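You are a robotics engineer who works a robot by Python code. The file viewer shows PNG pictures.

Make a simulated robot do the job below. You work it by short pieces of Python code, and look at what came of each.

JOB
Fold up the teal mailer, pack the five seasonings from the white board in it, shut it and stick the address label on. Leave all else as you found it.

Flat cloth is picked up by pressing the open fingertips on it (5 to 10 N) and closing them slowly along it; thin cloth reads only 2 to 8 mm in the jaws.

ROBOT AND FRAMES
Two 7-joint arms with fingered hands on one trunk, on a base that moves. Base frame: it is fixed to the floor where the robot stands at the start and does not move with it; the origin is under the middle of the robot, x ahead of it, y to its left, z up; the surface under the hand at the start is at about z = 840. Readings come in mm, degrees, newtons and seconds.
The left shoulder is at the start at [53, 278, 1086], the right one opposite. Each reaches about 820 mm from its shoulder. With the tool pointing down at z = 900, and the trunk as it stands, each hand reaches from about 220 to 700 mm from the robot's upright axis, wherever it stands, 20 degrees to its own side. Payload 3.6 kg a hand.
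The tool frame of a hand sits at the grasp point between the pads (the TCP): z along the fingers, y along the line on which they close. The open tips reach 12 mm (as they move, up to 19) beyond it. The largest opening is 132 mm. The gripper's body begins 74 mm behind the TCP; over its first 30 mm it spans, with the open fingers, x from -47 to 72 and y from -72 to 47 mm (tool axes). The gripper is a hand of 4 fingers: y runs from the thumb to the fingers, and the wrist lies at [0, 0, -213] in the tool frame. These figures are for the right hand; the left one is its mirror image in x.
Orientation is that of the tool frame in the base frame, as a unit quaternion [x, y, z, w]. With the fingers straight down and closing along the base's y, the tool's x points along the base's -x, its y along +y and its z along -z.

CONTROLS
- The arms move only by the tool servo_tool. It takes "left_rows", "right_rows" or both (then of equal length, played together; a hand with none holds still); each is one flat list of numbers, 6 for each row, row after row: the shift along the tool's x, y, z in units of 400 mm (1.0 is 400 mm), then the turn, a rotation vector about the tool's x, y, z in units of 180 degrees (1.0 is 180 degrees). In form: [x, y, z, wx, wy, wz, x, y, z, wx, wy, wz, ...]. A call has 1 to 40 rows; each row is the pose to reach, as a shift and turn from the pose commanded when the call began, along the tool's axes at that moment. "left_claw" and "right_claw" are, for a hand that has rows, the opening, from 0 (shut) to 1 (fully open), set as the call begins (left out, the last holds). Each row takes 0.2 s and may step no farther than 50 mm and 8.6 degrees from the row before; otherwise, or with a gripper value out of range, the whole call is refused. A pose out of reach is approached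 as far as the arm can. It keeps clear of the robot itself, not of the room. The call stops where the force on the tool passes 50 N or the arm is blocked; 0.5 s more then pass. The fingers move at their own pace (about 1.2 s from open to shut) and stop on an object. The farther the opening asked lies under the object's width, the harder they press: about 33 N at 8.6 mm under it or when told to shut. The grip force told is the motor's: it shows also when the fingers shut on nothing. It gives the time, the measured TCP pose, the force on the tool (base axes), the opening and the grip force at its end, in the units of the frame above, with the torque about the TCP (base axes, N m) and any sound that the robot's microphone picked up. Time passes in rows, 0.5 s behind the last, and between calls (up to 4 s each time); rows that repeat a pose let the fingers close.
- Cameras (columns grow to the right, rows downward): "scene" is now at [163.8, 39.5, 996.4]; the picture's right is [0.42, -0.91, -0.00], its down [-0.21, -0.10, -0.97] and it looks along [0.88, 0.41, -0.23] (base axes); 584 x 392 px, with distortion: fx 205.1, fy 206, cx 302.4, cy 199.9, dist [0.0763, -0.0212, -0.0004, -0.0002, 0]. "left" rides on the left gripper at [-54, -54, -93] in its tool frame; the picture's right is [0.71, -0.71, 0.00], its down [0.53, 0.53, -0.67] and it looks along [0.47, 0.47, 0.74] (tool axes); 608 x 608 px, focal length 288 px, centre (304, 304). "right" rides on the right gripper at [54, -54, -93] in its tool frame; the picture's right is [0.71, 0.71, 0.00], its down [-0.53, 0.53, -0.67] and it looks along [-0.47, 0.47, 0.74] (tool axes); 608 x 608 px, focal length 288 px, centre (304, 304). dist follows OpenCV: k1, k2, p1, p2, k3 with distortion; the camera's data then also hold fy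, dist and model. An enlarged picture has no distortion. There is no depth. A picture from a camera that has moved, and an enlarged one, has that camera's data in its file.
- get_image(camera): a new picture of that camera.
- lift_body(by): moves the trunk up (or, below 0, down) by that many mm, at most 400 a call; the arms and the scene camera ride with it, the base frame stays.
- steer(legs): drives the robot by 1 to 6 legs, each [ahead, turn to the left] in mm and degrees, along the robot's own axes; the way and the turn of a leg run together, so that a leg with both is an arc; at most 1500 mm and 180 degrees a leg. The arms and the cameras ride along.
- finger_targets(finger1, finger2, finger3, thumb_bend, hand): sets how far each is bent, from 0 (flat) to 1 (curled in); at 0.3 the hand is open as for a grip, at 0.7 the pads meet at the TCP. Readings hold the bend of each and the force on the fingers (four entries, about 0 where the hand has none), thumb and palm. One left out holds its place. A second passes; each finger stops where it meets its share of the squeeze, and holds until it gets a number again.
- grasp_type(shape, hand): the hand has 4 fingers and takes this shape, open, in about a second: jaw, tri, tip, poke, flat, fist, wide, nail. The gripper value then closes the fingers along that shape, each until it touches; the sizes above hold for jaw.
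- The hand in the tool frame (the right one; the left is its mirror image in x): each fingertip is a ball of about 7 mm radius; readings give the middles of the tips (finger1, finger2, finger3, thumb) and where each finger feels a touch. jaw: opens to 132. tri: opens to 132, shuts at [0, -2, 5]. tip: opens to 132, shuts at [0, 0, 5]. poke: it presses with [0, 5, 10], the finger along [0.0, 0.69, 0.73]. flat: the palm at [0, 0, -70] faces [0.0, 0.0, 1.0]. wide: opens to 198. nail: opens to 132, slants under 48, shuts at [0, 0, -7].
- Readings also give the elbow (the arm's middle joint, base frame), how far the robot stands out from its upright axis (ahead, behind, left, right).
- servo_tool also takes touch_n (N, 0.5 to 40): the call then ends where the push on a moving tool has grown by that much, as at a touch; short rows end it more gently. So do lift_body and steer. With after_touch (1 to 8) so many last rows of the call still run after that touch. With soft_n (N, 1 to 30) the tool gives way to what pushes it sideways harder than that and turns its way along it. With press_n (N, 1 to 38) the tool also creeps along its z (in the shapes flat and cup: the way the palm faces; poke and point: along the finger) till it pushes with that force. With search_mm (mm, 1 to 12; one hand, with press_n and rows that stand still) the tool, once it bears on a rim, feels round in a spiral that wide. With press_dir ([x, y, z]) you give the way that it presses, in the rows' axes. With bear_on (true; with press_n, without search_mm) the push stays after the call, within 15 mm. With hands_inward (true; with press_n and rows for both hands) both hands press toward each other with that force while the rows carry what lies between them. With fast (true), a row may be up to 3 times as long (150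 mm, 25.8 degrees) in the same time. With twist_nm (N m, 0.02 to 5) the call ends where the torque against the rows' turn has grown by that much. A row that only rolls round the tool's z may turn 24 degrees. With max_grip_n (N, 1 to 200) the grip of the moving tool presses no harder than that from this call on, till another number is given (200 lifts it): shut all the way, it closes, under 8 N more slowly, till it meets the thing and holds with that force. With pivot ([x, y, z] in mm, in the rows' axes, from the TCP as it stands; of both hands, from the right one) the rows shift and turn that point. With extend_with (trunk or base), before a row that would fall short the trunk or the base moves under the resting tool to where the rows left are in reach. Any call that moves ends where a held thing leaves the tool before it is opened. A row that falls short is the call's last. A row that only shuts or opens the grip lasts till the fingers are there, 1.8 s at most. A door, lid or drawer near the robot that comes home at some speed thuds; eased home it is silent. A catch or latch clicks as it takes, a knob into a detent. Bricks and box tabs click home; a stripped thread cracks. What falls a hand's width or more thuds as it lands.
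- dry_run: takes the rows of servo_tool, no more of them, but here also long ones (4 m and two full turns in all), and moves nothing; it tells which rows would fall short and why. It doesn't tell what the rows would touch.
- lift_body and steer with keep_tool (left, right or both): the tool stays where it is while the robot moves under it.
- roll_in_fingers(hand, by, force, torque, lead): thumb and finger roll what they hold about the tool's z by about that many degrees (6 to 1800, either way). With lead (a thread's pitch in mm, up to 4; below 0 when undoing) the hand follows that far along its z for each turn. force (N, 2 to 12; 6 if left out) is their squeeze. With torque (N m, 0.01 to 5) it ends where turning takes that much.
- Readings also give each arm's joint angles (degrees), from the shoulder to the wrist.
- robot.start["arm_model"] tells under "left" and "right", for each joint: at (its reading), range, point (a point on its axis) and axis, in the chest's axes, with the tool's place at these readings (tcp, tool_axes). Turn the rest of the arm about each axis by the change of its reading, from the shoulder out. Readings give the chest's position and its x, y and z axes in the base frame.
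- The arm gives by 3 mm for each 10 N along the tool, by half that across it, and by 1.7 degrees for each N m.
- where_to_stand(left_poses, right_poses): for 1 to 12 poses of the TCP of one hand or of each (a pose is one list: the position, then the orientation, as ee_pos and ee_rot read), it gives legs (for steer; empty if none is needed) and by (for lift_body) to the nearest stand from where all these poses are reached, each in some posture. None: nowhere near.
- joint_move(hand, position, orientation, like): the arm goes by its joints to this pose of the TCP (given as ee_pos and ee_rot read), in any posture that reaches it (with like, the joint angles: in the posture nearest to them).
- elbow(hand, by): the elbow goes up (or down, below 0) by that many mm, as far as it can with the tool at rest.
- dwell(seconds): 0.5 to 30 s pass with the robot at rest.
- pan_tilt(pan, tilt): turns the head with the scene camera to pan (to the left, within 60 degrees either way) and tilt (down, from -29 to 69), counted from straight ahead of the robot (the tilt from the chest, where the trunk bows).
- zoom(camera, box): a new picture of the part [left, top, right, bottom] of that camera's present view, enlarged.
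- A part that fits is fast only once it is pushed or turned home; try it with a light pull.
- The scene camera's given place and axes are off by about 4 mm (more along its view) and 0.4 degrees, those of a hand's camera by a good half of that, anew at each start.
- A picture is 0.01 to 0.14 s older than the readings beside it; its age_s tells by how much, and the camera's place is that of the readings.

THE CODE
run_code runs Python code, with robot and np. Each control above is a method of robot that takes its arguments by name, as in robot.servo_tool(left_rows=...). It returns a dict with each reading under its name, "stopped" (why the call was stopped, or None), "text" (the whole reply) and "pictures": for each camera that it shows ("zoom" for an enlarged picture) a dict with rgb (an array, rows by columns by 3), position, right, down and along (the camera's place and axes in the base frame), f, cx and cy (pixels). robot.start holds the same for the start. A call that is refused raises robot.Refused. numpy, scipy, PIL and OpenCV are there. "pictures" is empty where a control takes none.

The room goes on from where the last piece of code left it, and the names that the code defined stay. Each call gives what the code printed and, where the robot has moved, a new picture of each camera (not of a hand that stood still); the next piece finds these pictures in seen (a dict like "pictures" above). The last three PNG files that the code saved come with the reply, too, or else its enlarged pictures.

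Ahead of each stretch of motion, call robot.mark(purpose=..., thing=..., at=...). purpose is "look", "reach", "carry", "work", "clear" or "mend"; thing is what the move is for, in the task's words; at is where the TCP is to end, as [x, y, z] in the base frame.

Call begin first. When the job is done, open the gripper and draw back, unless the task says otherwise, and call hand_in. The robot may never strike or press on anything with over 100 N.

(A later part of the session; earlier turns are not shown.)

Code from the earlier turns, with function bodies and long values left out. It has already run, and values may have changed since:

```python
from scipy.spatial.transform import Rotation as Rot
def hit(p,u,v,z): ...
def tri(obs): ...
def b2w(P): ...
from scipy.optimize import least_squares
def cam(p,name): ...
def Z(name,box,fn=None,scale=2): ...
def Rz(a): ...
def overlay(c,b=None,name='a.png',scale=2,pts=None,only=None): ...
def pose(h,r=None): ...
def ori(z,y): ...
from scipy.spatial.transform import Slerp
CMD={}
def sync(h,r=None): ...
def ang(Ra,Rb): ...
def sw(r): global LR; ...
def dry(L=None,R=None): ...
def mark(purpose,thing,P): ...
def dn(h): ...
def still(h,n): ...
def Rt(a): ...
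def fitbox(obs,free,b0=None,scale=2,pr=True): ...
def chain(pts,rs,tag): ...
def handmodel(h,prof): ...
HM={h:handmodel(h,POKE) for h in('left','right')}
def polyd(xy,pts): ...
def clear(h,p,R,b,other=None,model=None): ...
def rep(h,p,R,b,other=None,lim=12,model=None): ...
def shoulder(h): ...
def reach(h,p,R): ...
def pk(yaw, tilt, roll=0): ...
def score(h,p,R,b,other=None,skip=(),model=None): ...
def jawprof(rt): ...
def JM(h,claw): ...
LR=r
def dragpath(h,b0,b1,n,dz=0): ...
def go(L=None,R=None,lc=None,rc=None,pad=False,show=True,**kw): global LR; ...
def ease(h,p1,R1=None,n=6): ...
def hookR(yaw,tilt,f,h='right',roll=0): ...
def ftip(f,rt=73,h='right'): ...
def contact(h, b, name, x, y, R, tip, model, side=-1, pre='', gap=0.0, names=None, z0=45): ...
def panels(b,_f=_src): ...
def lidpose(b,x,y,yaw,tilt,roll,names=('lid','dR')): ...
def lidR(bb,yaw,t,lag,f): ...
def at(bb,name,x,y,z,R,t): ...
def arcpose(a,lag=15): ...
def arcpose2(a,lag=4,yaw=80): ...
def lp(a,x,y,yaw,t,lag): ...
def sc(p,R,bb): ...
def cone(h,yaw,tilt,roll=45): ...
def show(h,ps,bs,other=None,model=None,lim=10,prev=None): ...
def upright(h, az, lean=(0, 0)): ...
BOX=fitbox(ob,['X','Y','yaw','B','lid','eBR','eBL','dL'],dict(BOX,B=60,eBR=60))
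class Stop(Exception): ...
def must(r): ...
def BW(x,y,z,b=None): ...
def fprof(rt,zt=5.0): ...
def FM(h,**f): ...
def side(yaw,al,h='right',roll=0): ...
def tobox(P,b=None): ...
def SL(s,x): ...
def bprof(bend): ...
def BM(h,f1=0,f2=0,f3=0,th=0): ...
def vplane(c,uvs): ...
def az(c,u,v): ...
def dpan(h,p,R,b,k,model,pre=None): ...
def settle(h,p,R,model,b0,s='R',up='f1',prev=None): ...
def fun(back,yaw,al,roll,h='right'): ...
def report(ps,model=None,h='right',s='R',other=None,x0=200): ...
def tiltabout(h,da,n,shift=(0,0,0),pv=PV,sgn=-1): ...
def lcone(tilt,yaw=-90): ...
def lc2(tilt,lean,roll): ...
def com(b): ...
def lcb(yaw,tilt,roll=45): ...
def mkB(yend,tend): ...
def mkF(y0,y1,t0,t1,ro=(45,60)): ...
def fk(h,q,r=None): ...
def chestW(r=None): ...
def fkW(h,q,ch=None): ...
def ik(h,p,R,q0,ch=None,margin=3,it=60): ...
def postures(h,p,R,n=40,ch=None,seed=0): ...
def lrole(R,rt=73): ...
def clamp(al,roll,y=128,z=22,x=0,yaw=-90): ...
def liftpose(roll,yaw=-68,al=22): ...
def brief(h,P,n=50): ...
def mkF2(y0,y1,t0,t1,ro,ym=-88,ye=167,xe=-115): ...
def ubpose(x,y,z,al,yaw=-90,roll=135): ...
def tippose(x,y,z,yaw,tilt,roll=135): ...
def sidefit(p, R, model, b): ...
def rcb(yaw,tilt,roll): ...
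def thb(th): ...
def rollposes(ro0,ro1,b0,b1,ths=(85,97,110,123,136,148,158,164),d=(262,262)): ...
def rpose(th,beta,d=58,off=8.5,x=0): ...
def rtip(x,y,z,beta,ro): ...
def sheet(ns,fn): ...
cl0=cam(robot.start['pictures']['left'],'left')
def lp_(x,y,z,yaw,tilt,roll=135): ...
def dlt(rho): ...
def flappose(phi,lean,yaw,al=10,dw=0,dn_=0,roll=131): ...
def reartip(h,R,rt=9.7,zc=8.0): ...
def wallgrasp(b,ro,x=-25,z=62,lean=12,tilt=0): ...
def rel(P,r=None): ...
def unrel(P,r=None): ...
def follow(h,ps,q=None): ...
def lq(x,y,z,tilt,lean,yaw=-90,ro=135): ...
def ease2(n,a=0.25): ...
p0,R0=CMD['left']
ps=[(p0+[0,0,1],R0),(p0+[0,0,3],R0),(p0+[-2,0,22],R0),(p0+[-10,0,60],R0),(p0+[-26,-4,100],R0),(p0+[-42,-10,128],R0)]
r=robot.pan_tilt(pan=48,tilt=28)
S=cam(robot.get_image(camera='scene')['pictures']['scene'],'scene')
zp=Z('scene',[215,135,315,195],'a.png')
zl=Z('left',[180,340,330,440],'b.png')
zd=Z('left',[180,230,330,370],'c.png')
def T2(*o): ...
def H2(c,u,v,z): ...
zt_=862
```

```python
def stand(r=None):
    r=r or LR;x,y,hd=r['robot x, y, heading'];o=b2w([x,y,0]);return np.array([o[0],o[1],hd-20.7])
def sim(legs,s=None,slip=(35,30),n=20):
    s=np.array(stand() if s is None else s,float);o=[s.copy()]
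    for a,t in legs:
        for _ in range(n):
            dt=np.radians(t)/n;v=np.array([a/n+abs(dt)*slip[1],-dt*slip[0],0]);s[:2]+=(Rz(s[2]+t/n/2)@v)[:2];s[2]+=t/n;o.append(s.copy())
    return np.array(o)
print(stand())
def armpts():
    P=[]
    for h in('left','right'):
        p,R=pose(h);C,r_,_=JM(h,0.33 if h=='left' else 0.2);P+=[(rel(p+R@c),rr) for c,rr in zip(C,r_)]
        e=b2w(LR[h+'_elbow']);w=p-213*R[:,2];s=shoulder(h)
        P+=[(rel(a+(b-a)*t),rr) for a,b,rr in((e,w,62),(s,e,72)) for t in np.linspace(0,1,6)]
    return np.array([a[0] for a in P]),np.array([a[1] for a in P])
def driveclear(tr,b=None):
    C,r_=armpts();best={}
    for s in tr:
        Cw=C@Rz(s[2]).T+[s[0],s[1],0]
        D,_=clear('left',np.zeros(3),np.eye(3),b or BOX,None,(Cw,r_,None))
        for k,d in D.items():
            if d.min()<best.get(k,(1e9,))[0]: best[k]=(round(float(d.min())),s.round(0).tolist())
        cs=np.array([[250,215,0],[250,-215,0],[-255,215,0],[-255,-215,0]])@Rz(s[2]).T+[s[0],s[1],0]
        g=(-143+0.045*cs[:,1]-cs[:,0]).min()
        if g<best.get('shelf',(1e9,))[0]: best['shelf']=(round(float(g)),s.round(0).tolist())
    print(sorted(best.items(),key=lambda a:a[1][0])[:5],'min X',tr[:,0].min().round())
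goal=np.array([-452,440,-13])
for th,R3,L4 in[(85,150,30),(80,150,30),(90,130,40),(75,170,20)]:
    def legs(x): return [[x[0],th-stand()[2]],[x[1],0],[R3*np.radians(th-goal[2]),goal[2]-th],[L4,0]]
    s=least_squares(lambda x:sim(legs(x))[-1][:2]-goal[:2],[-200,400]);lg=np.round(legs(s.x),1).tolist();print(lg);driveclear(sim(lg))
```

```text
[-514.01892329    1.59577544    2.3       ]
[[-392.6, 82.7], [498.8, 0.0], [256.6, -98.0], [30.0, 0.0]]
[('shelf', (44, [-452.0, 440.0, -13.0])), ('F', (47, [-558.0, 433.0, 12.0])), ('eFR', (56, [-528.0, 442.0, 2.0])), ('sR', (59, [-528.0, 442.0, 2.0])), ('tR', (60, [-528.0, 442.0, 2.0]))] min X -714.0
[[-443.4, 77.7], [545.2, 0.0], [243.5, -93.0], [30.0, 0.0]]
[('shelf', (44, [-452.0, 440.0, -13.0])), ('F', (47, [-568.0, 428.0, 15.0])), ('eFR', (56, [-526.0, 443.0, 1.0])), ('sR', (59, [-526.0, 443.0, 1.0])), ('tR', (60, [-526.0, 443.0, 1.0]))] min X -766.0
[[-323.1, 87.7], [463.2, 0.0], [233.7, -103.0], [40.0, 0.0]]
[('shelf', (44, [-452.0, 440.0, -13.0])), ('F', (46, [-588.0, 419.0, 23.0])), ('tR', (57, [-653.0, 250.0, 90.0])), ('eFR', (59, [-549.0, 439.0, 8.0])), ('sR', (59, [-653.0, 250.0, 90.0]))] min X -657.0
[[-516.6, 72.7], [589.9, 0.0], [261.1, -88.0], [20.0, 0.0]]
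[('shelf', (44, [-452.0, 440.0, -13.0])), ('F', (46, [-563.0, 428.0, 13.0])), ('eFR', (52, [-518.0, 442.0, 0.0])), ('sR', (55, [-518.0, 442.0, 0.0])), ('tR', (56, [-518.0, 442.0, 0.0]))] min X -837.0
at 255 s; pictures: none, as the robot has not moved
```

```python
Rq=ori([-0.28,-0.94,-0.17],[0.75,-0.11,-0.65]);pq=np.array([-78.8,76.8,1006.9])
cq=dict(position=pq+Rq@[-54,-54,-93],right=Rq@[0.707,-0.707,0],down=Rq@[0.53,0.53,-0.67],along=Rq@[0.47,0.47,0.74],f=288,cx=304,cy=304)
for u,v in[(720,378),(865,342),(960,440),(1050,530)]: print(hit(cq,u/2,v/2,0).round(0))
```

```text
[ -926. -1545.     0.]
[-1506. -1560.     0.]
[-1433.  -946.     0.]
[-1392.  -549.     0.]
at 255 s; pictures: none, as the robot has not moved
```

```python
mark('reach','the five seasonings on the white board (drive there)',np.array([-50,740,1035.]))
r=robot.steer(legs=[[-325,87.7],[450,0]]);sw(r);print(stand(),'expected',sim([[-325,87.7],[450,0]],[-514,1.6,2.3])[-1].round(0),r['stands out'])
for h in('left','right'): CMD[h]=pose(h)
```

```text
t=261.8 stopped=None chestz=1254.1
 l: p[-1116.7   632.   1035.2] z[ 0.01  0.21 -0.98] y[-0.68  0.72  0.15] F[-0.1  0.9  0.4] w45.4 ff[0.0, 0.0, 0.0, 0.1, 0.1, 0.1] q[ 53  88 -57 121 -98  73 -90]
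 r: p[-485.4  562.9  976.5] z[-0.66  0.65 -0.37] y[-0.68 -0.32  0.66] F[ 0.4  0.3 -0.5] w26.5 ff[0.0, 0.0, 0.1, 0.1, 0.0, 0.0] q[ -23   46   -7  134 -110   32  102]
 >> cut short: leg 1
[-726.84636001  220.88109683   90.7       ] expected [-654.  236.   90.] [455.0, 250.0, 643.0, 578.0]
at 262 s; pictures: scene, right, left
```

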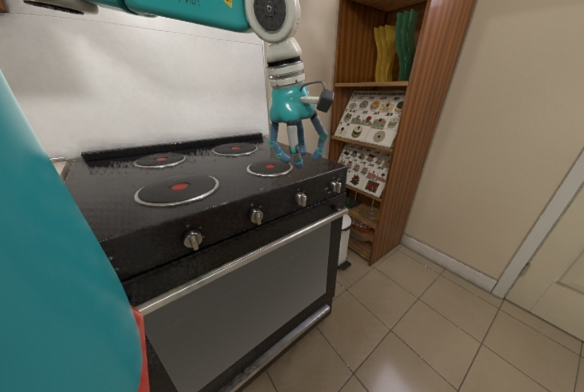

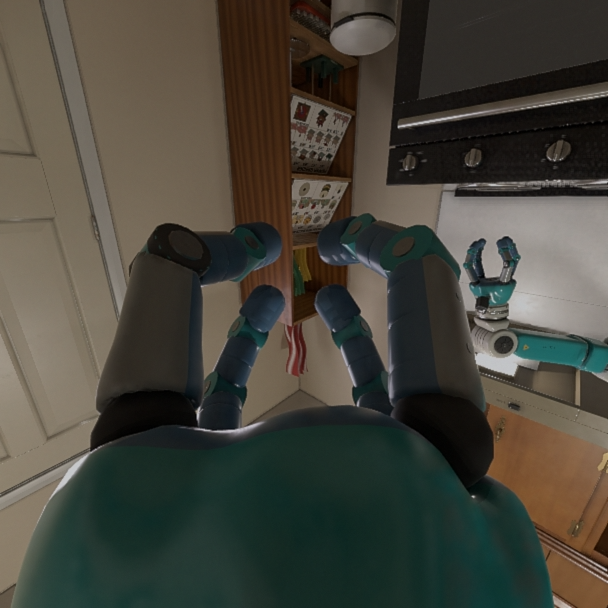

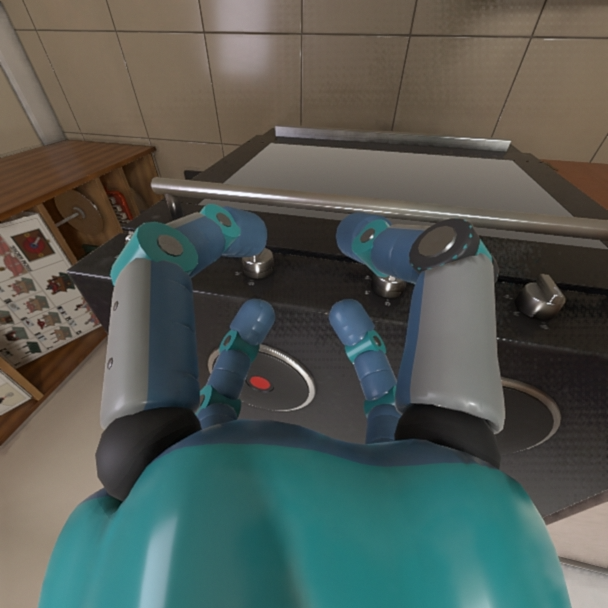

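```python
print(r['text'][-400:])
lg=[[398,-103.7]]
for sl in[(0,0),(35,30),(20,0)]: print(sim(lg,slip=sl)[-1].round(0));driveclear(sim(lg,slip=sl))
```

```text
nt angles: [-23.1, 45.9, -6.6, 134.0, -110.2, 32.5, 102.2]
right_elbow: [302.6, 33.8, 1046.7]
trunk travel left (down, up): [-531.0, 145.0]
robot x, y, heading: [-189.7, -88.2, 111.4]
stands out: [455.0, 250.0, 643.0, 578.0]
chest position: [-190.7, -84.4, 1254.1]
chest axes: [[-0.3635, 0.9316, -0.0059], [-0.9316, -0.3635, 0.0], [-0.0021, 0.0055, 1.0]]
head pan, tilt: [48.1, 28.0]
cut short: leg 1
[-457.  438.  -13.]
[('F', (41, [-537.0, 442.0, 8.0])), ('eFR', (46, [-497.0, 443.0, -3.0])), ('sR', (46, [-497.0, 443.0, -3.0])), ('tR', (48, [-497.0, 443.0, -3.0])), ('iR', (49, [-497.0, 443.0, -3.0]))] min X -727.0
[-455.  510.  -13.]
[('F', (45, [-501.0, 510.0, -3.0])), ('shelf', (50, [-455.0, 510.0, -13.0])), ('eFR', (53, [-455.0, 510.0, -13.0])), ('sR', (55, [-455.0, 510.0, -13.0])), ('tR', (56, [-455.0, 510.0, -13.0]))] min X -730.0
[-477.  462.  -13.]
[('F', (53, [-557.0, 459.0, 8.0])), ('eFR', (59, [-517.0, 464.0, -3.0])), ('sR', (62, [-517.0, 464.0, -3.0])), ('tR', (63, [-517.0, 464.0, -3.0])), ('iR', (64, [-517.0, 464.0, -3.0]))] min X -728.0
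at 262 s; pictures: none, as the robot has not moved
```

```python
mark('reach','the five seasonings on the white board (drive there)',np.array([30,730,1035.]))
r=robot.steer(legs=[[394,-103.7]]);sw(r);print(stand(),r['stands out'])
for h in('left','right'): CMD[h]=pose(h)
S=cam(robot.get_image(camera='scene')['pictures']['scene'],'scene');overlay(S,BOX,'a.png',scale=2.4)
```

```text
t=267.0 stopped=None chestz=1253.4
 l: p[  34.6  769.9 1034.2] z[ 0.2  -0.06 -0.98] y[0.85 0.5  0.14] F[-0.5  0.1 -0.7] w45.4 ff[0.1, 0.0, 0.0, 0.1, 0.0, 0.0] q[ 53  88 -57 121 -98  73 -90]
 r: p[-177.9  170.2  975.4] z[ 0.79  0.49 -0.37] y[-0.15  0.74  0.66] F[-0.1  0.4 -0.7] w26.5 ff[0.0, 0.1, 0.0, 0.1, 0.1, 0.0] q[ -23   46   -6  134 -110   32  102]
 >> cut short: leg 1
[-453.30561371  487.61028555  -12.6       ] [455.0, 259.0, 643.0, 579.0]
at 267 s; pictures: scene, right, left, a.png
```

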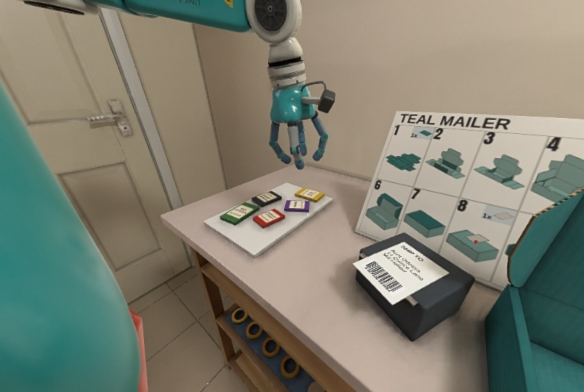

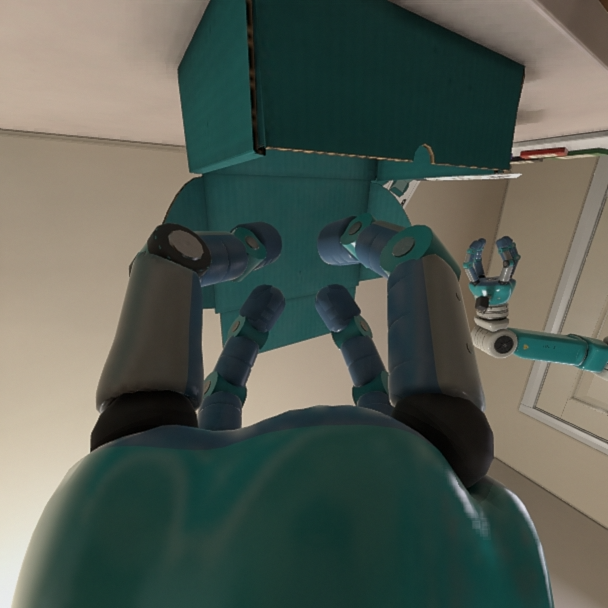

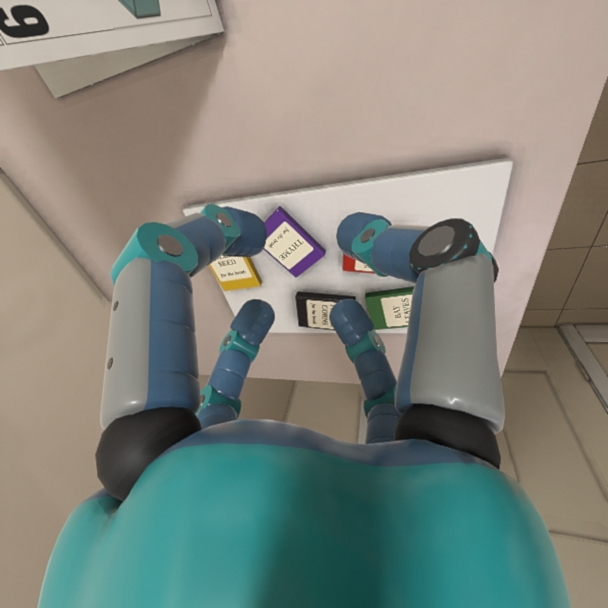

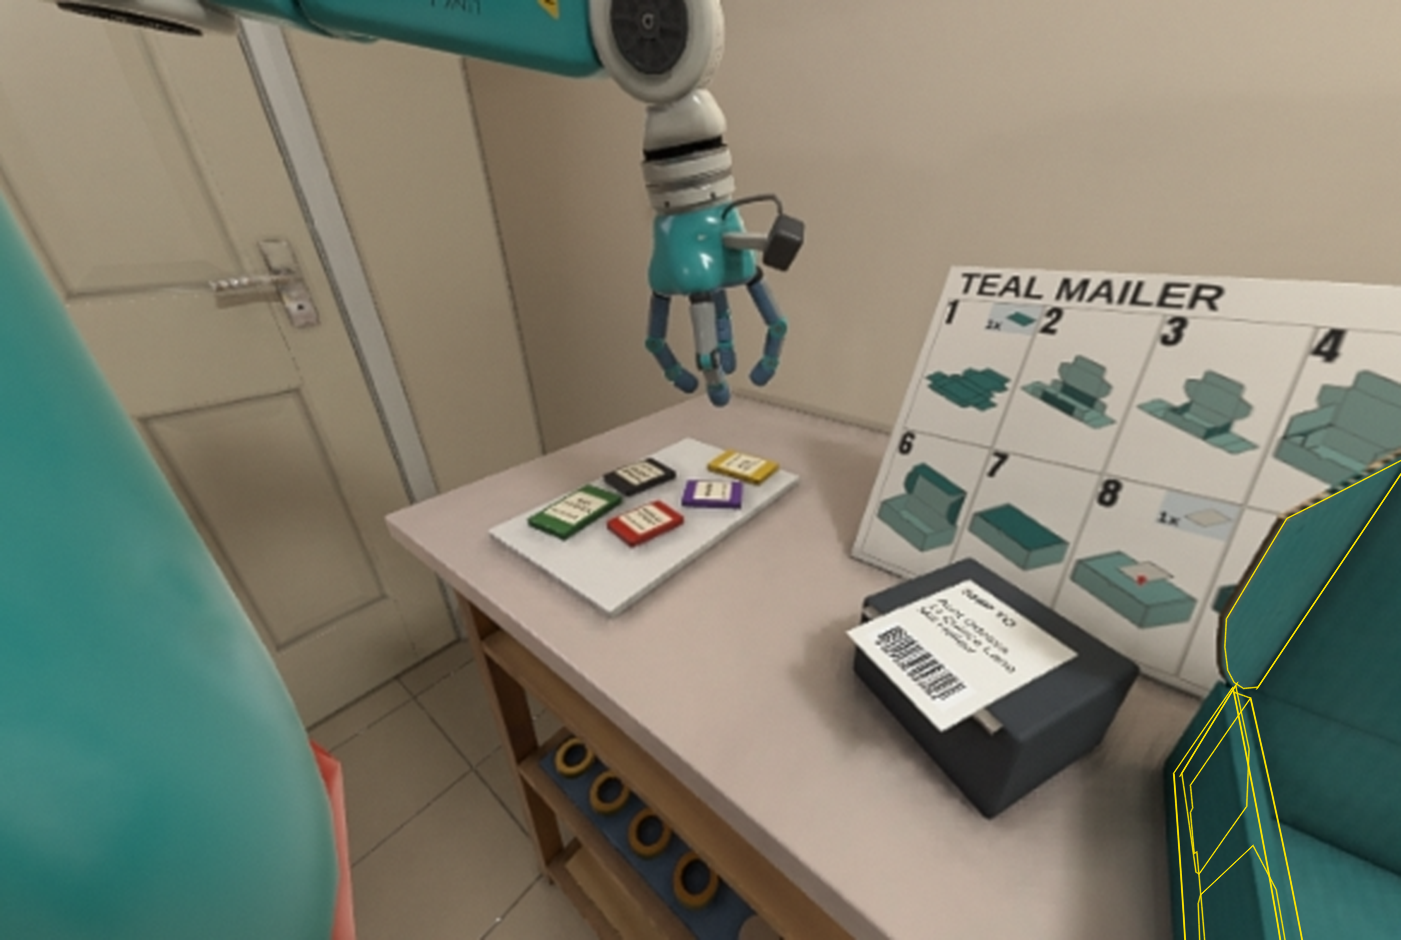

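```python
zp=Z('scene',[205,172,335,252],'a.png')
zl=Z('left',[200,170,440,370],'b.png')
```

```text
at 267 s; pictures: a.png, b.png
```

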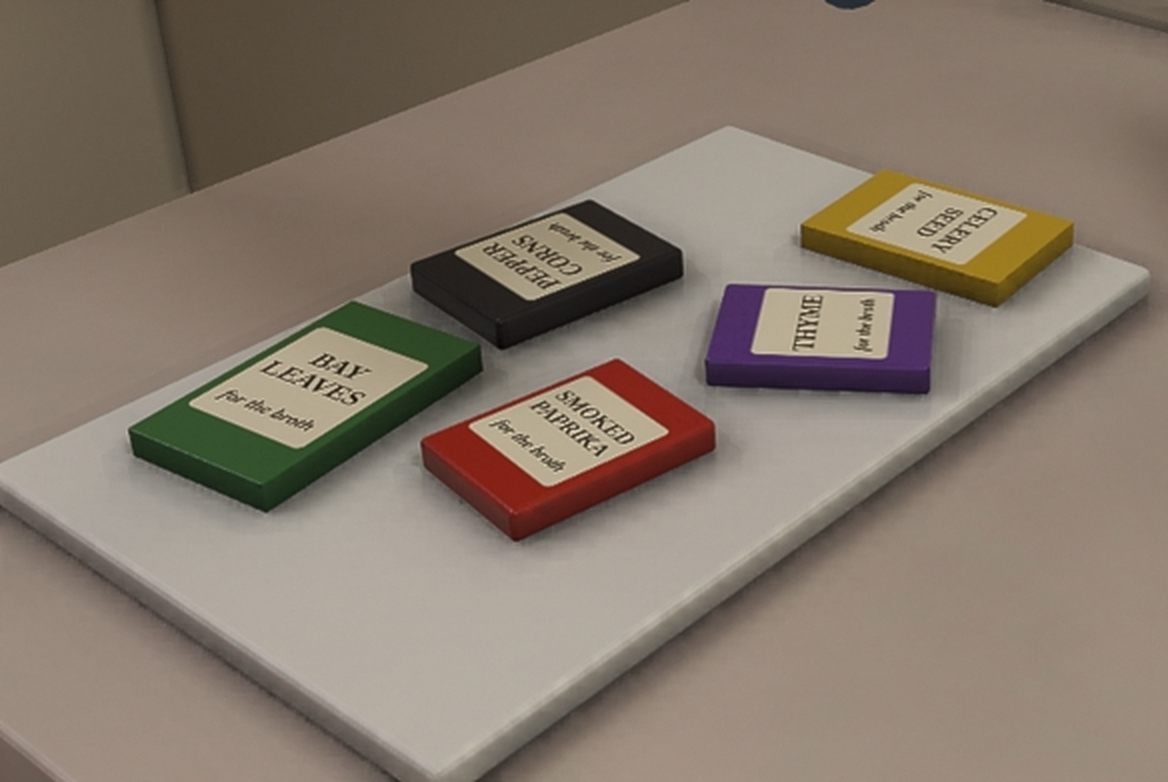

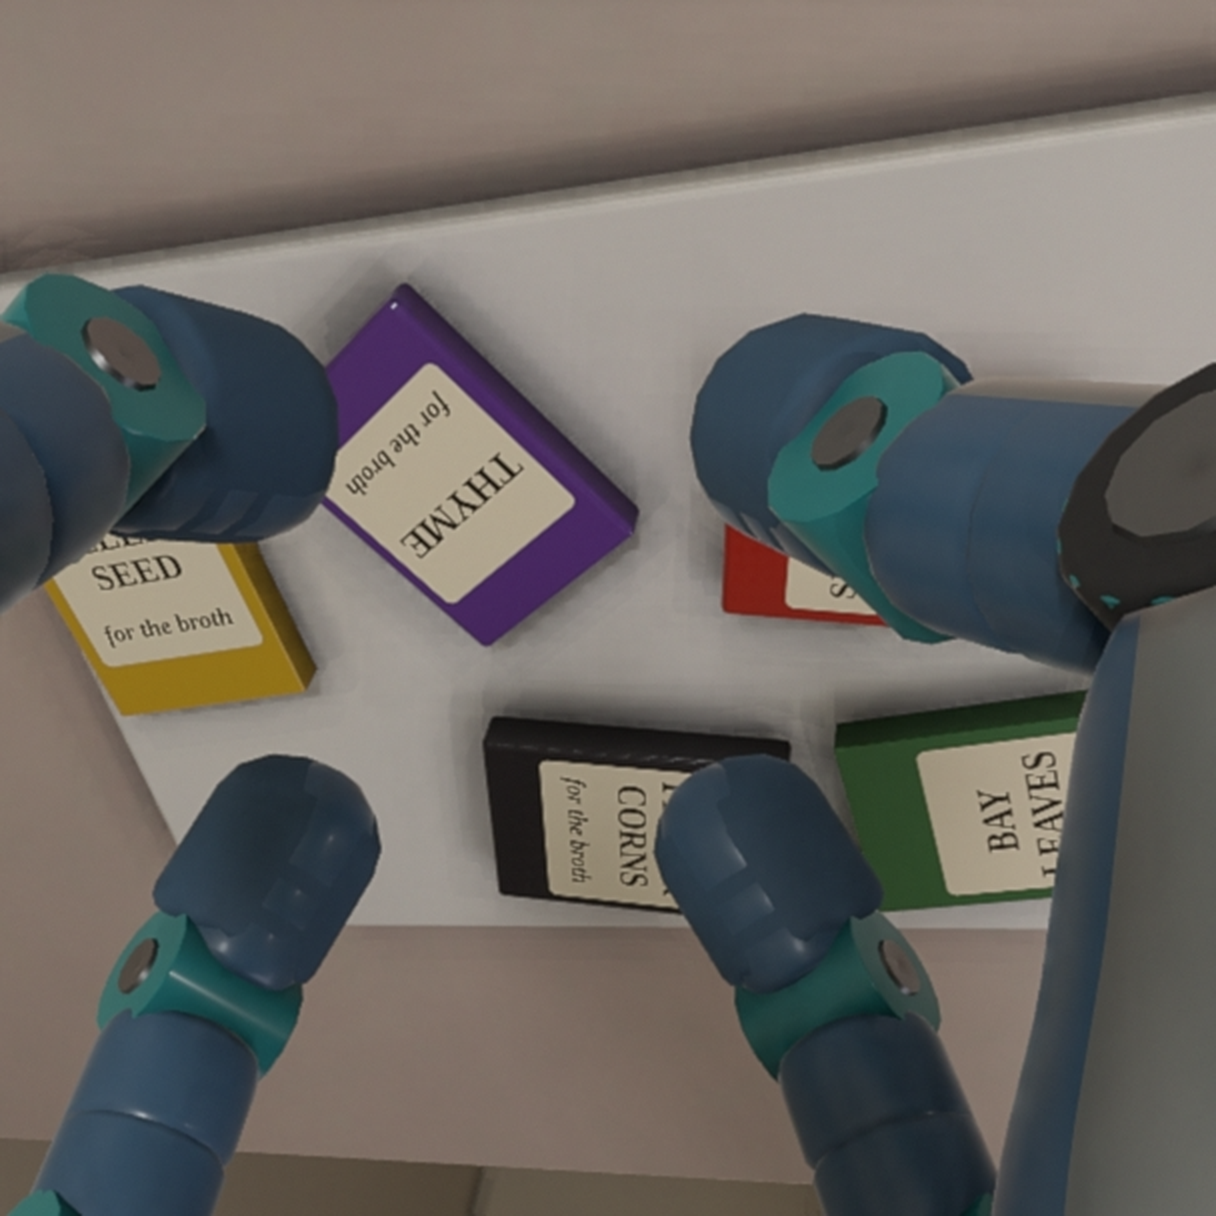

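```python
print('purple A top',T2((zp,930,366),(zl,394,306)),'bottom',T2((zp,930,394),(zl,404,283)))
print('purple B top',T2((zp,705,360),(zl,631,533)),'C',T2((zp,722,284),(zl,484,645)))
print('yellow top',T2((zp,801,222),(zl,303,692)),T2((zp,884,170),(zl,123,715)),'bottom',T2((zp,801,247),(zl,316,670)))
print('black top',T2((zp,683,250),(zl,484,745)),T2((zp,590,199),(zl,502,893)),'bottom',T2((zp,683,276),(zl,491,717)))
print('green top',T2((zp,482,344),(zl,839,748)),'bottom',T2((zp,482,372),(zl,836,723)))
print('red top',T2((zp,618,358),(zl,724,610)))
```

```text
purple A top (array([109.7, 796.7, 861. ]), array([0.1, 0.1])) bottom (array([110.3, 796.4, 850.7]), array([0.3, 0.3]))
purple B top (array([ 74.3, 855.6, 859.3]), array([0.7, 0.7])) C (array([115.1, 881.4, 859.4]), array([1.7, 1.7]))
yellow top (array([165.7, 888.4, 860.2]), array([0.7, 0.7])) (array([219.8, 890.9, 859.3]), array([0.6, 0.6])) bottom (array([166., 889., 850.]), array([0.6, 0.6]))
black top (array([123.5, 907.7, 861.2]), array([0., 0.])) (array([133. , 958.9, 861.7]), array([0.7, 0.7])) bottom (array([124. , 908. , 850.5]), array([0.6, 0.6]))
green top (array([ 38.3, 916.4, 861.4]), array([0.1, 0.1])) bottom (array([ 39.8, 919. , 849.2]), array([0.6, 0.6]))
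red top (array([ 57.8, 876.7, 860.5]), array([0.7, 0.7]))
at 267 s; pictures: none, as the robot has not moved
```

```python
ZB=850.0;ZP=860.5
CO=dict(green=[(129,427),(355,301),(482,344),(266,484)],red=[(420,441),(618,358),(716,423),(514,513)],black=[(410,265),(590,199),(683,250),(498,320)],purple=[(705,360),(722,284),(936,290),(930,366)],yellow=[(801,222),(884,170),(1074,221),(997,281)])
PK={}
def rect(k):
    R=Rz(k['a'])[:2,:2];return np.array([[-1,-1],[1,-1],[1,1],[-1,1]])*[k['L']/2,k['W']/2]@R.T+[k['x'],k['y']]
for n,c in CO.items():
    Q=np.array([hit(zp,u/2,v/2,ZP) for u,v in c])[:,:2];e1=(Q[1]-Q[0]+Q[2]-Q[3])/2;e2=(Q[2]-Q[1]+Q[3]-Q[0])/2
    if np.linalg.norm(e1)<np.linalg.norm(e2): e1,e2=e2,e1
    a1=np.degrees(np.arctan2(e1[1],e1[0]));a2=np.degrees(np.arctan2(e2[1],e2[0]))+90;a=a1+0.4*((a2-a1+90)%180-90);a=(a+90)%180-90
    PK[n]=dict(x=round(Q[:,0].mean(),1),y=round(Q[:,1].mean(),1),a=round(a,1),L=round(np.linalg.norm(e1),1),W=round(np.linalg.norm(e2),1));print(n,PK[n],round((a2-a1+90)%180-90,1))
def gapto(P,skip=()):
    return min((float(polyd(np.array([P]),[tuple(x) for x in rect(k)])[0]),n) for n,k in PK.items() if n not in skip)
for n,k in PK.items():
    R=Rz(k['a'])[:2,:2];c=np.array([k['x'],k['y']])
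    print(n,[(np.round(d).astype(int).tolist(),round(g[0]),g[1]) for d in([k['L']/2+11,0],[-k['L']/2-11,0],[0,k['W']/2+11],[0,-k['W']/2-11]) for g in[gapto(c+R@d,(n,))]])
overlay(zl,None,'b.png',pts=[[*q,ZP] for k in PK.values() for q in rect(k)])
```

```text
green {'x': np.float64(-7.4), 'y': np.float64(941.1), 'a': np.float64(4.5), 'L': np.float64(88.9), 'W': np.float64(54.7)} 0.6
red {'x': np.float64(19.0), 'y': np.float64(861.0), 'a': np.float64(-12.3), 'L': np.float64(68.6), 'W': np.float64(48.6)} 0.6
black {'x': np.float64(93.7), 'y': np.float64(942.6), 'a': np.float64(-11.4), 'L': np.float64(73.7), 'W': np.float64(53.0)} 1.0
purple {'x': np.float64(112.1), 'y': np.float64(839.2), 'a': np.float64(-57.3), 'L': np.float64(70.0), 'W': np.float64(48.8)} -0.2
yellow {'x': np.float64(193.5), 'y': np.float64(850.0), 'a': np.float64(-87.5), 'L': np.float64(79.1), 'W': np.float64(53.1)} -1.4
green [([55, 0], 9, 'black'), ([-55, 0], 70, 'red'), ([0, 38], 72, 'black'), ([0, -38], 12, 'red')]
red [([45, 0], 10, 'purple'), ([-45, 0], 41, 'green'), ([0, 35], 21, 'green'), ([0, -35], 68, 'purple')]
black [([48, 0], 51, 'yellow'), ([-48, 0], 10, 'green'), ([0, 38], 67, 'green'), ([0, -38], 35, 'purple')]
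purple [([46, 0], 33, 'yellow'), ([-46, 0], 30, 'red'), ([0, 35], 25, 'yellow'), ([0, -35], 36, 'red')]
yellow [([51, 0], 50, 'purple'), ([-51, 0], 67, 'black'), ([0, 38], 84, 'purple'), ([0, -38], 17, 'purple')]
at 267 s; pictures: b.png
```

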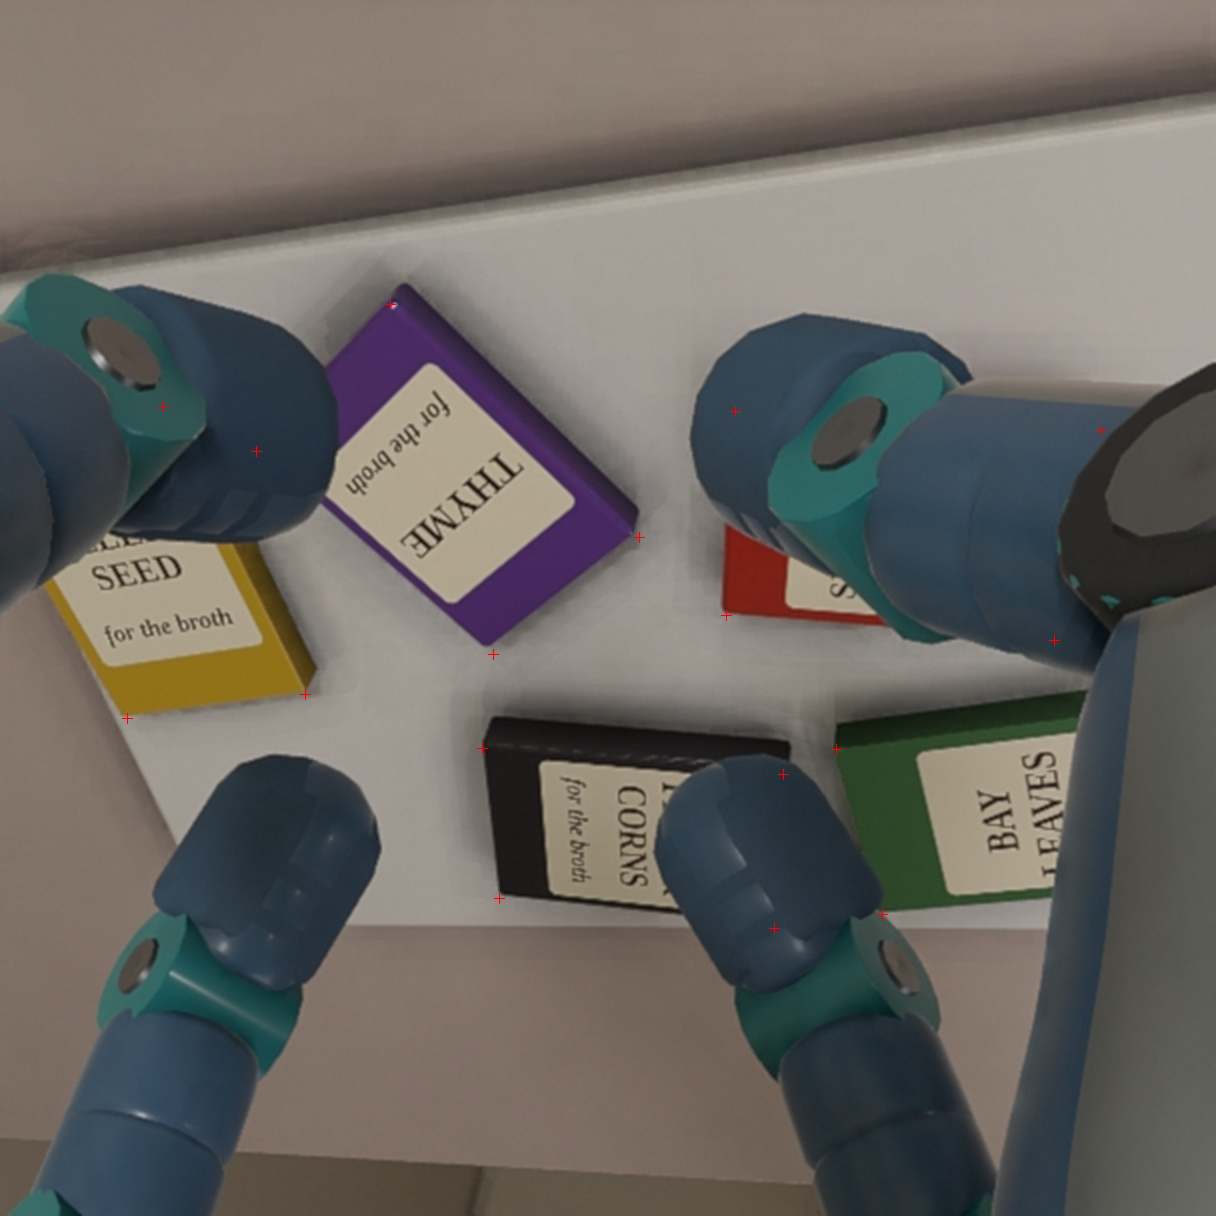

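```python
Rc=cam(robot.get_image(camera='right')['pictures']['right'],'right')
overlay(Rc,BOX,'a.png')
zq=Z('scene',[470,170,584,392],None);overlay(zq,BOX,'b.png')
```

```text
at 267 s; pictures: a.png, b.png
```

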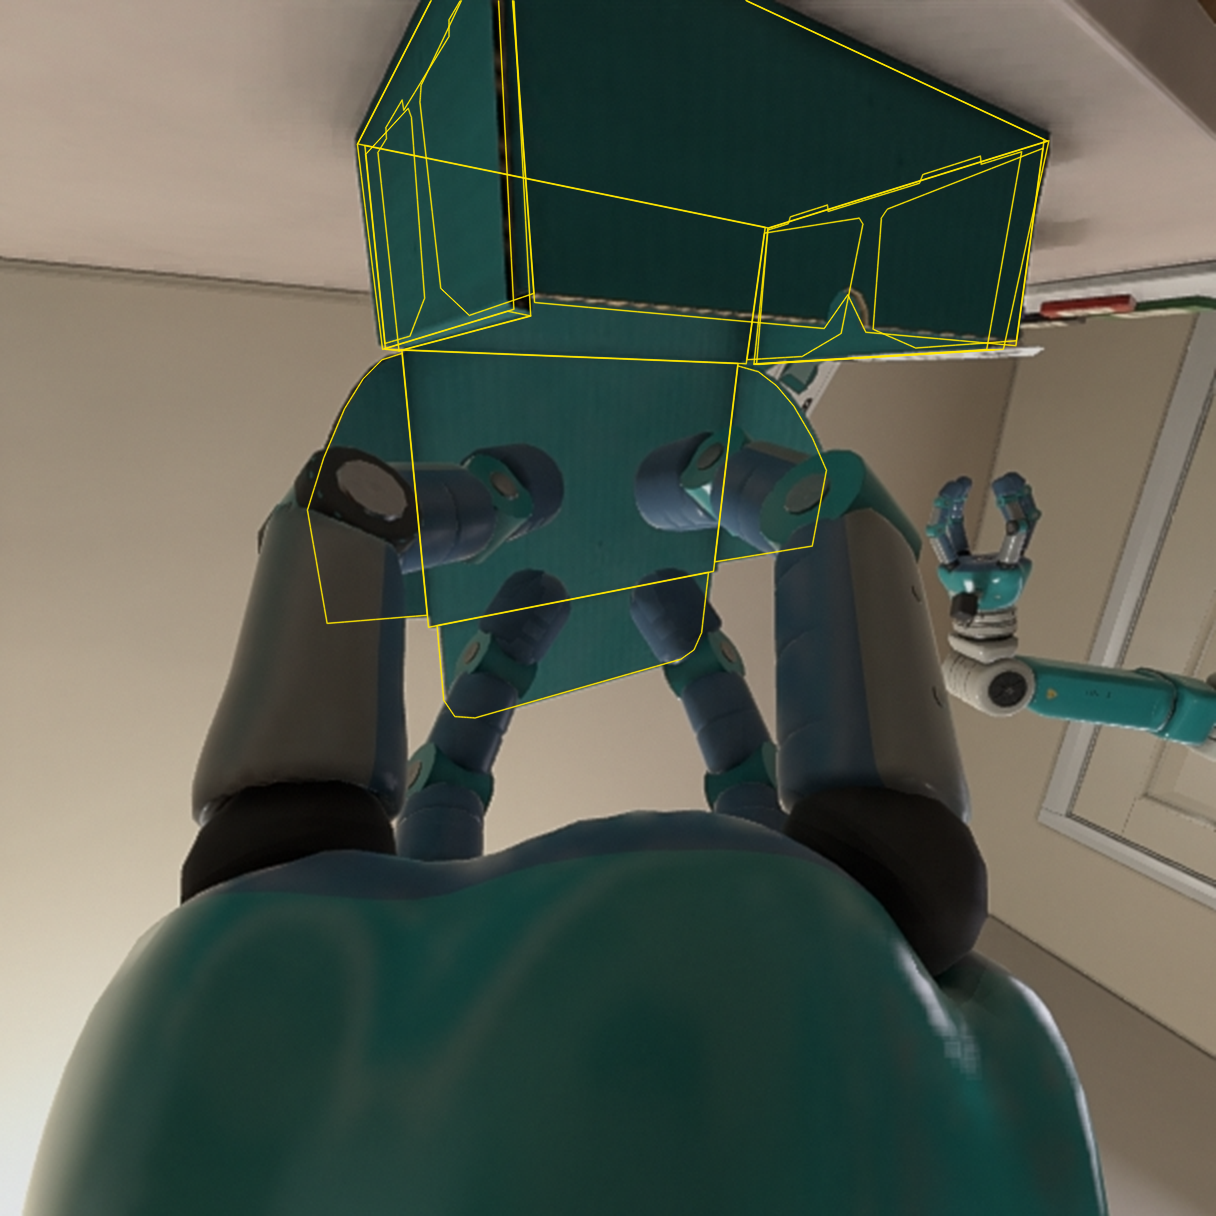

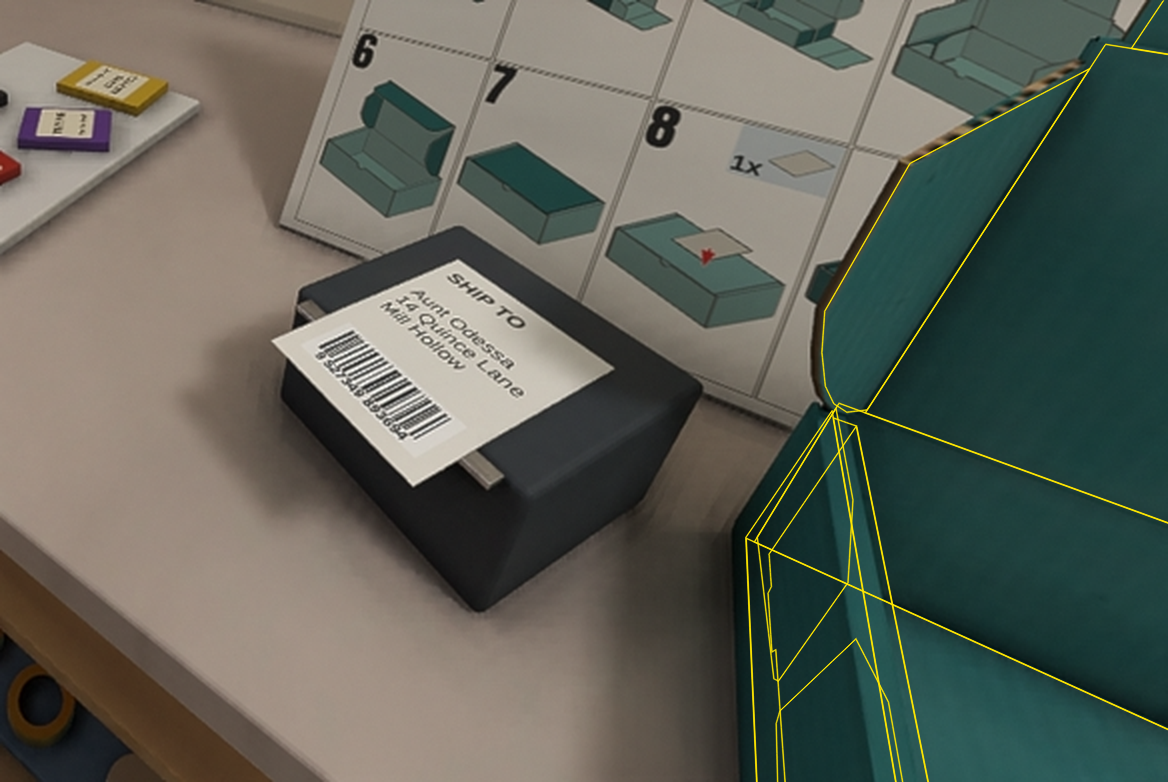

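```python
BOX['Y']=296.2
k=PK['yellow'];mark('reach','celery seed packet',np.array([k['x'],k['y'],864.]))
r=robot.grasp_type(shape='tip',hand='left');sw(r);print(r['left_fingertips'],r['left_bend'])
```

```text
t=267.9 stopped=None chestz=1254.5
 l: p[  32.3  773.1 1035.1] z[ 0.2  -0.06 -0.98] y[0.85 0.5  0.14] F[-0.7  0.3 -0.4] w126.7 ff[0.0, 0.1, 0.1, 0.0, 0.0, 0.0] q[ 53  88 -57 121 -98  73 -89]
 r: p[-178.3  171.3  975.9] z[ 0.78  0.5  -0.37] y[-0.16  0.74  0.66] F[ 0.2 -0.3 -0.7] w26.5 ff[0.0, 0.1, 0.1, 0.1, 0.1, 0.0] q[ -23   46   -7  134 -109   32  101]
[[-90.4, -0.8, -5.1], [0.6, 72.1, 6.0], [89.7, 0.2, -4.3], [0.4, -71.4, 4.3]] [0.13, 0.31, 0.13, 0.32]
at 268 s; pictures: scene, left
```

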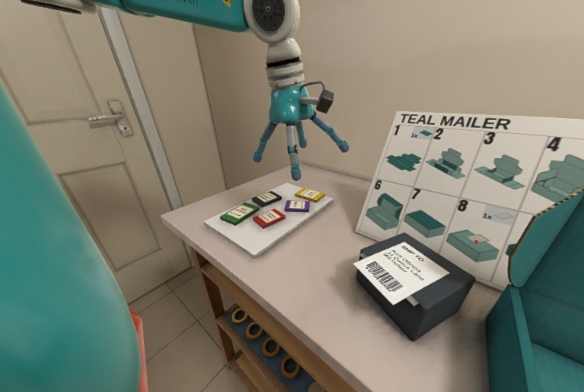

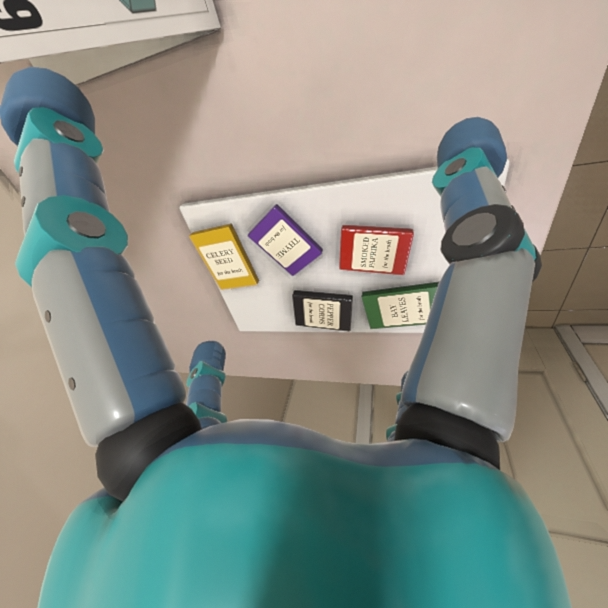

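```python
zl=Z('left',[180,150,450,370],None)
overlay(zl,None,'b.png',pts=[[*q,ZP] for k in PK.values() for q in rect(k)])
```

```text
at 268 s; pictures: b.png
```

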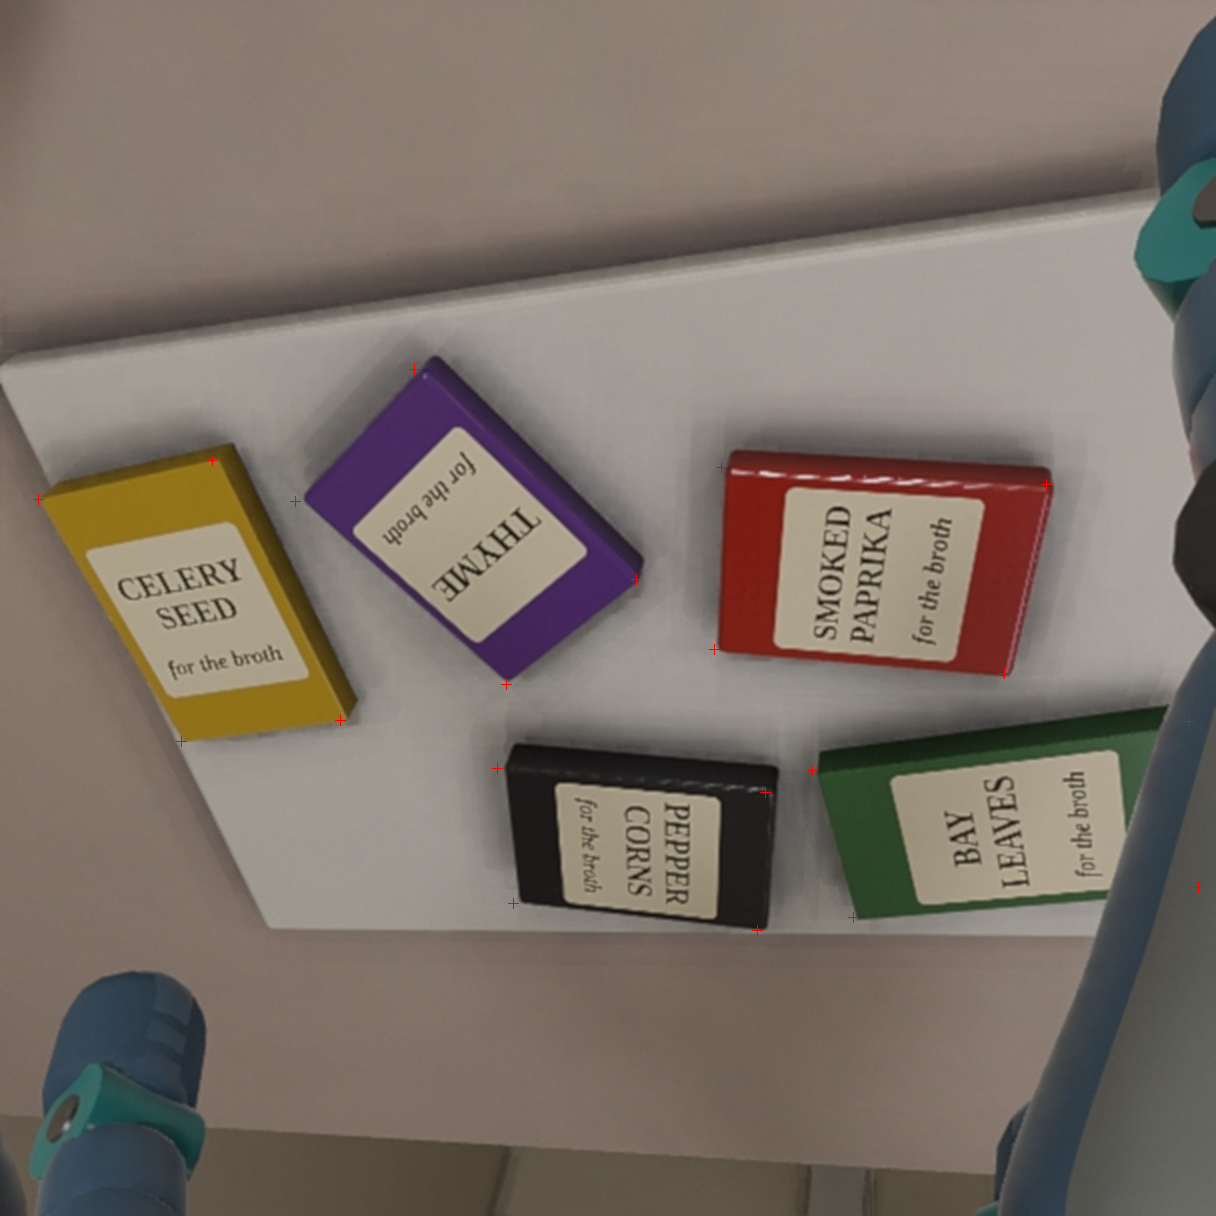

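```python
print('card BL',hit(S,852/2.4,555/2.4,840).round(0))
for k in PK.values(): k['x']-=1.0
def TM(h,claw):
    rt=7+66*claw;return handmodel(h,dict(f1=bprof(0.05),f3=bprof(0.05),f2=jawprof(rt),th=jawprof(rt)))
def down(az): return ori([0,0,-1],[np.cos(np.radians(az)),np.sin(np.radians(az)),0])
from scipy.interpolate import CubicSpline,PchipInterpolator
def smooth(h,pts,R1,vmax=44,v0=14,v1=9,acc=13,rot=(0.0,0.85),start=None,rmax=8.3):
    # rows along a smooth curve through pts with eased speed; the turn is spread over the part 'rot' of the way
    p0,R0=start or CMD[h];P=np.array([p0]+[np.asarray(p,float) for p in pts]);s=np.r_[0,np.cumsum(np.linalg.norm(np.diff(P,axis=0),axis=1))]
    c=PchipInterpolator(s,P);u=np.linspace(0,s[-1],400);Q=c(u);l=np.r_[0,np.cumsum(np.linalg.norm(np.diff(Q,axis=0),axis=1))];Lt=l[-1]
    A=ang(R0,R1);vm=min(vmax,rmax*Lt*(rot[1]-rot[0])/max(A,1e-6))
    for n in range(1,60):
        i=np.arange(n);v=np.minimum(vm,np.minimum(v0+acc*i,v1+acc*(n-1-i)))
        if v.sum()>=Lt: break
    d=np.cumsum(v)*Lt/v.sum();sl=Slerp([0,1],Rot.from_matrix([R0,R1]))
    return [(c(np.interp(x,l,u)),sl(np.clip((x/Lt-rot[0])/(rot[1]-rot[0]),0,1)).as_matrix()) for x in d]
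def pkaz(n):
    az=PK[n]['a']+90
    return az-180 if az>135 else az
def chk(h,ps,model,b=None,other=None,lim=25):
    best={}
    for i,(p,R) in enumerate(ps):
        D,tag=clear(h,p,R,b or BOX,other,model)
        for k,d in D.items():
            if d.min()<best.get(k,(lim,))[0]: best[k]=(round(float(d.min()),1),str(tag[d.argmin()]),i)
    print(len(ps),'rows',sorted(best.items(),key=lambda a:a[1][0])[:8])
CMD['left']=pose('left');HM['right']=JM('right',0.2)
k=PK['yellow'];Pp=np.array([k['x'],k['y'],868.]);Rp_=down(pkaz('yellow'))
psA=smooth('left',[Pp+[-45,-8,85],Pp+[-6,0,30],Pp],Rp_,rot=(0,0.8));chk('left',psA,TM('left',0.5),lim=60)
def carry(Pp,zend,start):
    Pb=BW(-2,0,0);Pb[2]=zend
    mid=np.array([min(Pp[0]-45,0.35*Pp[0]+0.65*-95),0.5*(Pp[1]+590),950.])
    return smooth('left',[Pp+[-2,-1,28],mid,[-98,560,962],[-100,440,962],[Pb[0]-18,Pb[1]+28,956],[Pb[0]-1,Pb[1]+1,932],Pb],down(0),rot=(0.05,0.72),start=start,v0=9,v1=7,vmax=48)
psB=carry(Pp,857,psA[-1]);chk('left',psB,TM('left',0.42),other=pose('right'),lim=40)
print([p.round(0).tolist() for p,R in psB])
dry(L=psA+psB)
```

```text
card BL [118. 662. 840.]
9 rows [('table', (15.7, 'f2d', 8)), ('card', (44.6, 'f1d', 3))]
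21 rows [('base', (1.7, 'f2d', 20)), ('table', (4.7, 'f2d', 20)), ('iL', (9.6, 'f3d', 17)), ('iR', (9.9, 'f1d', 20)), ('tL', (11.0, 'f3d', 17)), ('tR', (12.0, 'f1d', 17)), ('eFL', (13.9, 'f3d', 20)), ('eFR', (13.9, 'f1d', 20))]
[[192.0, 850.0, 877.0], [190.0, 849.0, 898.0], [167.0, 835.0, 917.0], [129.0, 812.0, 930.0], [90.0, 787.0, 938.0], [53.0, 760.0, 944.0], [17.0, 731.0, 948.0], [-16.0, 698.0, 953.0], [-47.0, 663.0, 957.0], [-74.0, 626.0, 960.0], [-94.0, 584.0, 962.0], [-99.0, 538.0, 962.0], [-100.0, 492.0, 962.0], [-100.0, 445.0, 962.0], [-95.0, 399.0, 961.0], [-83.0, 354.0, 959.0], [-65.0, 313.0, 951.0], [-54.0, 297.0, 915.0], [-53.0, 296.0, 883.0], [-53.0, 296.0, 864.0], [-53.0, 296.0, 857.0]]
left hand would fall short: row 29, 30 (row 29: the arm would meet the robot's body; short by 12.0 mm and 0.0 degrees; the last pose is in reach with the trunk moved by -100.0 mm; with extend_with the robot looks for a place from which the rows are in reach)
left fingertips at the last pose, as now bent (base frame): [[447.0, 134.0, 860.0], [483.0, 244.0, 849.0], [384.0, 303.0, 859.0], [348.0, 193.0, 850.0]]
at 268 s; pictures: scene
```

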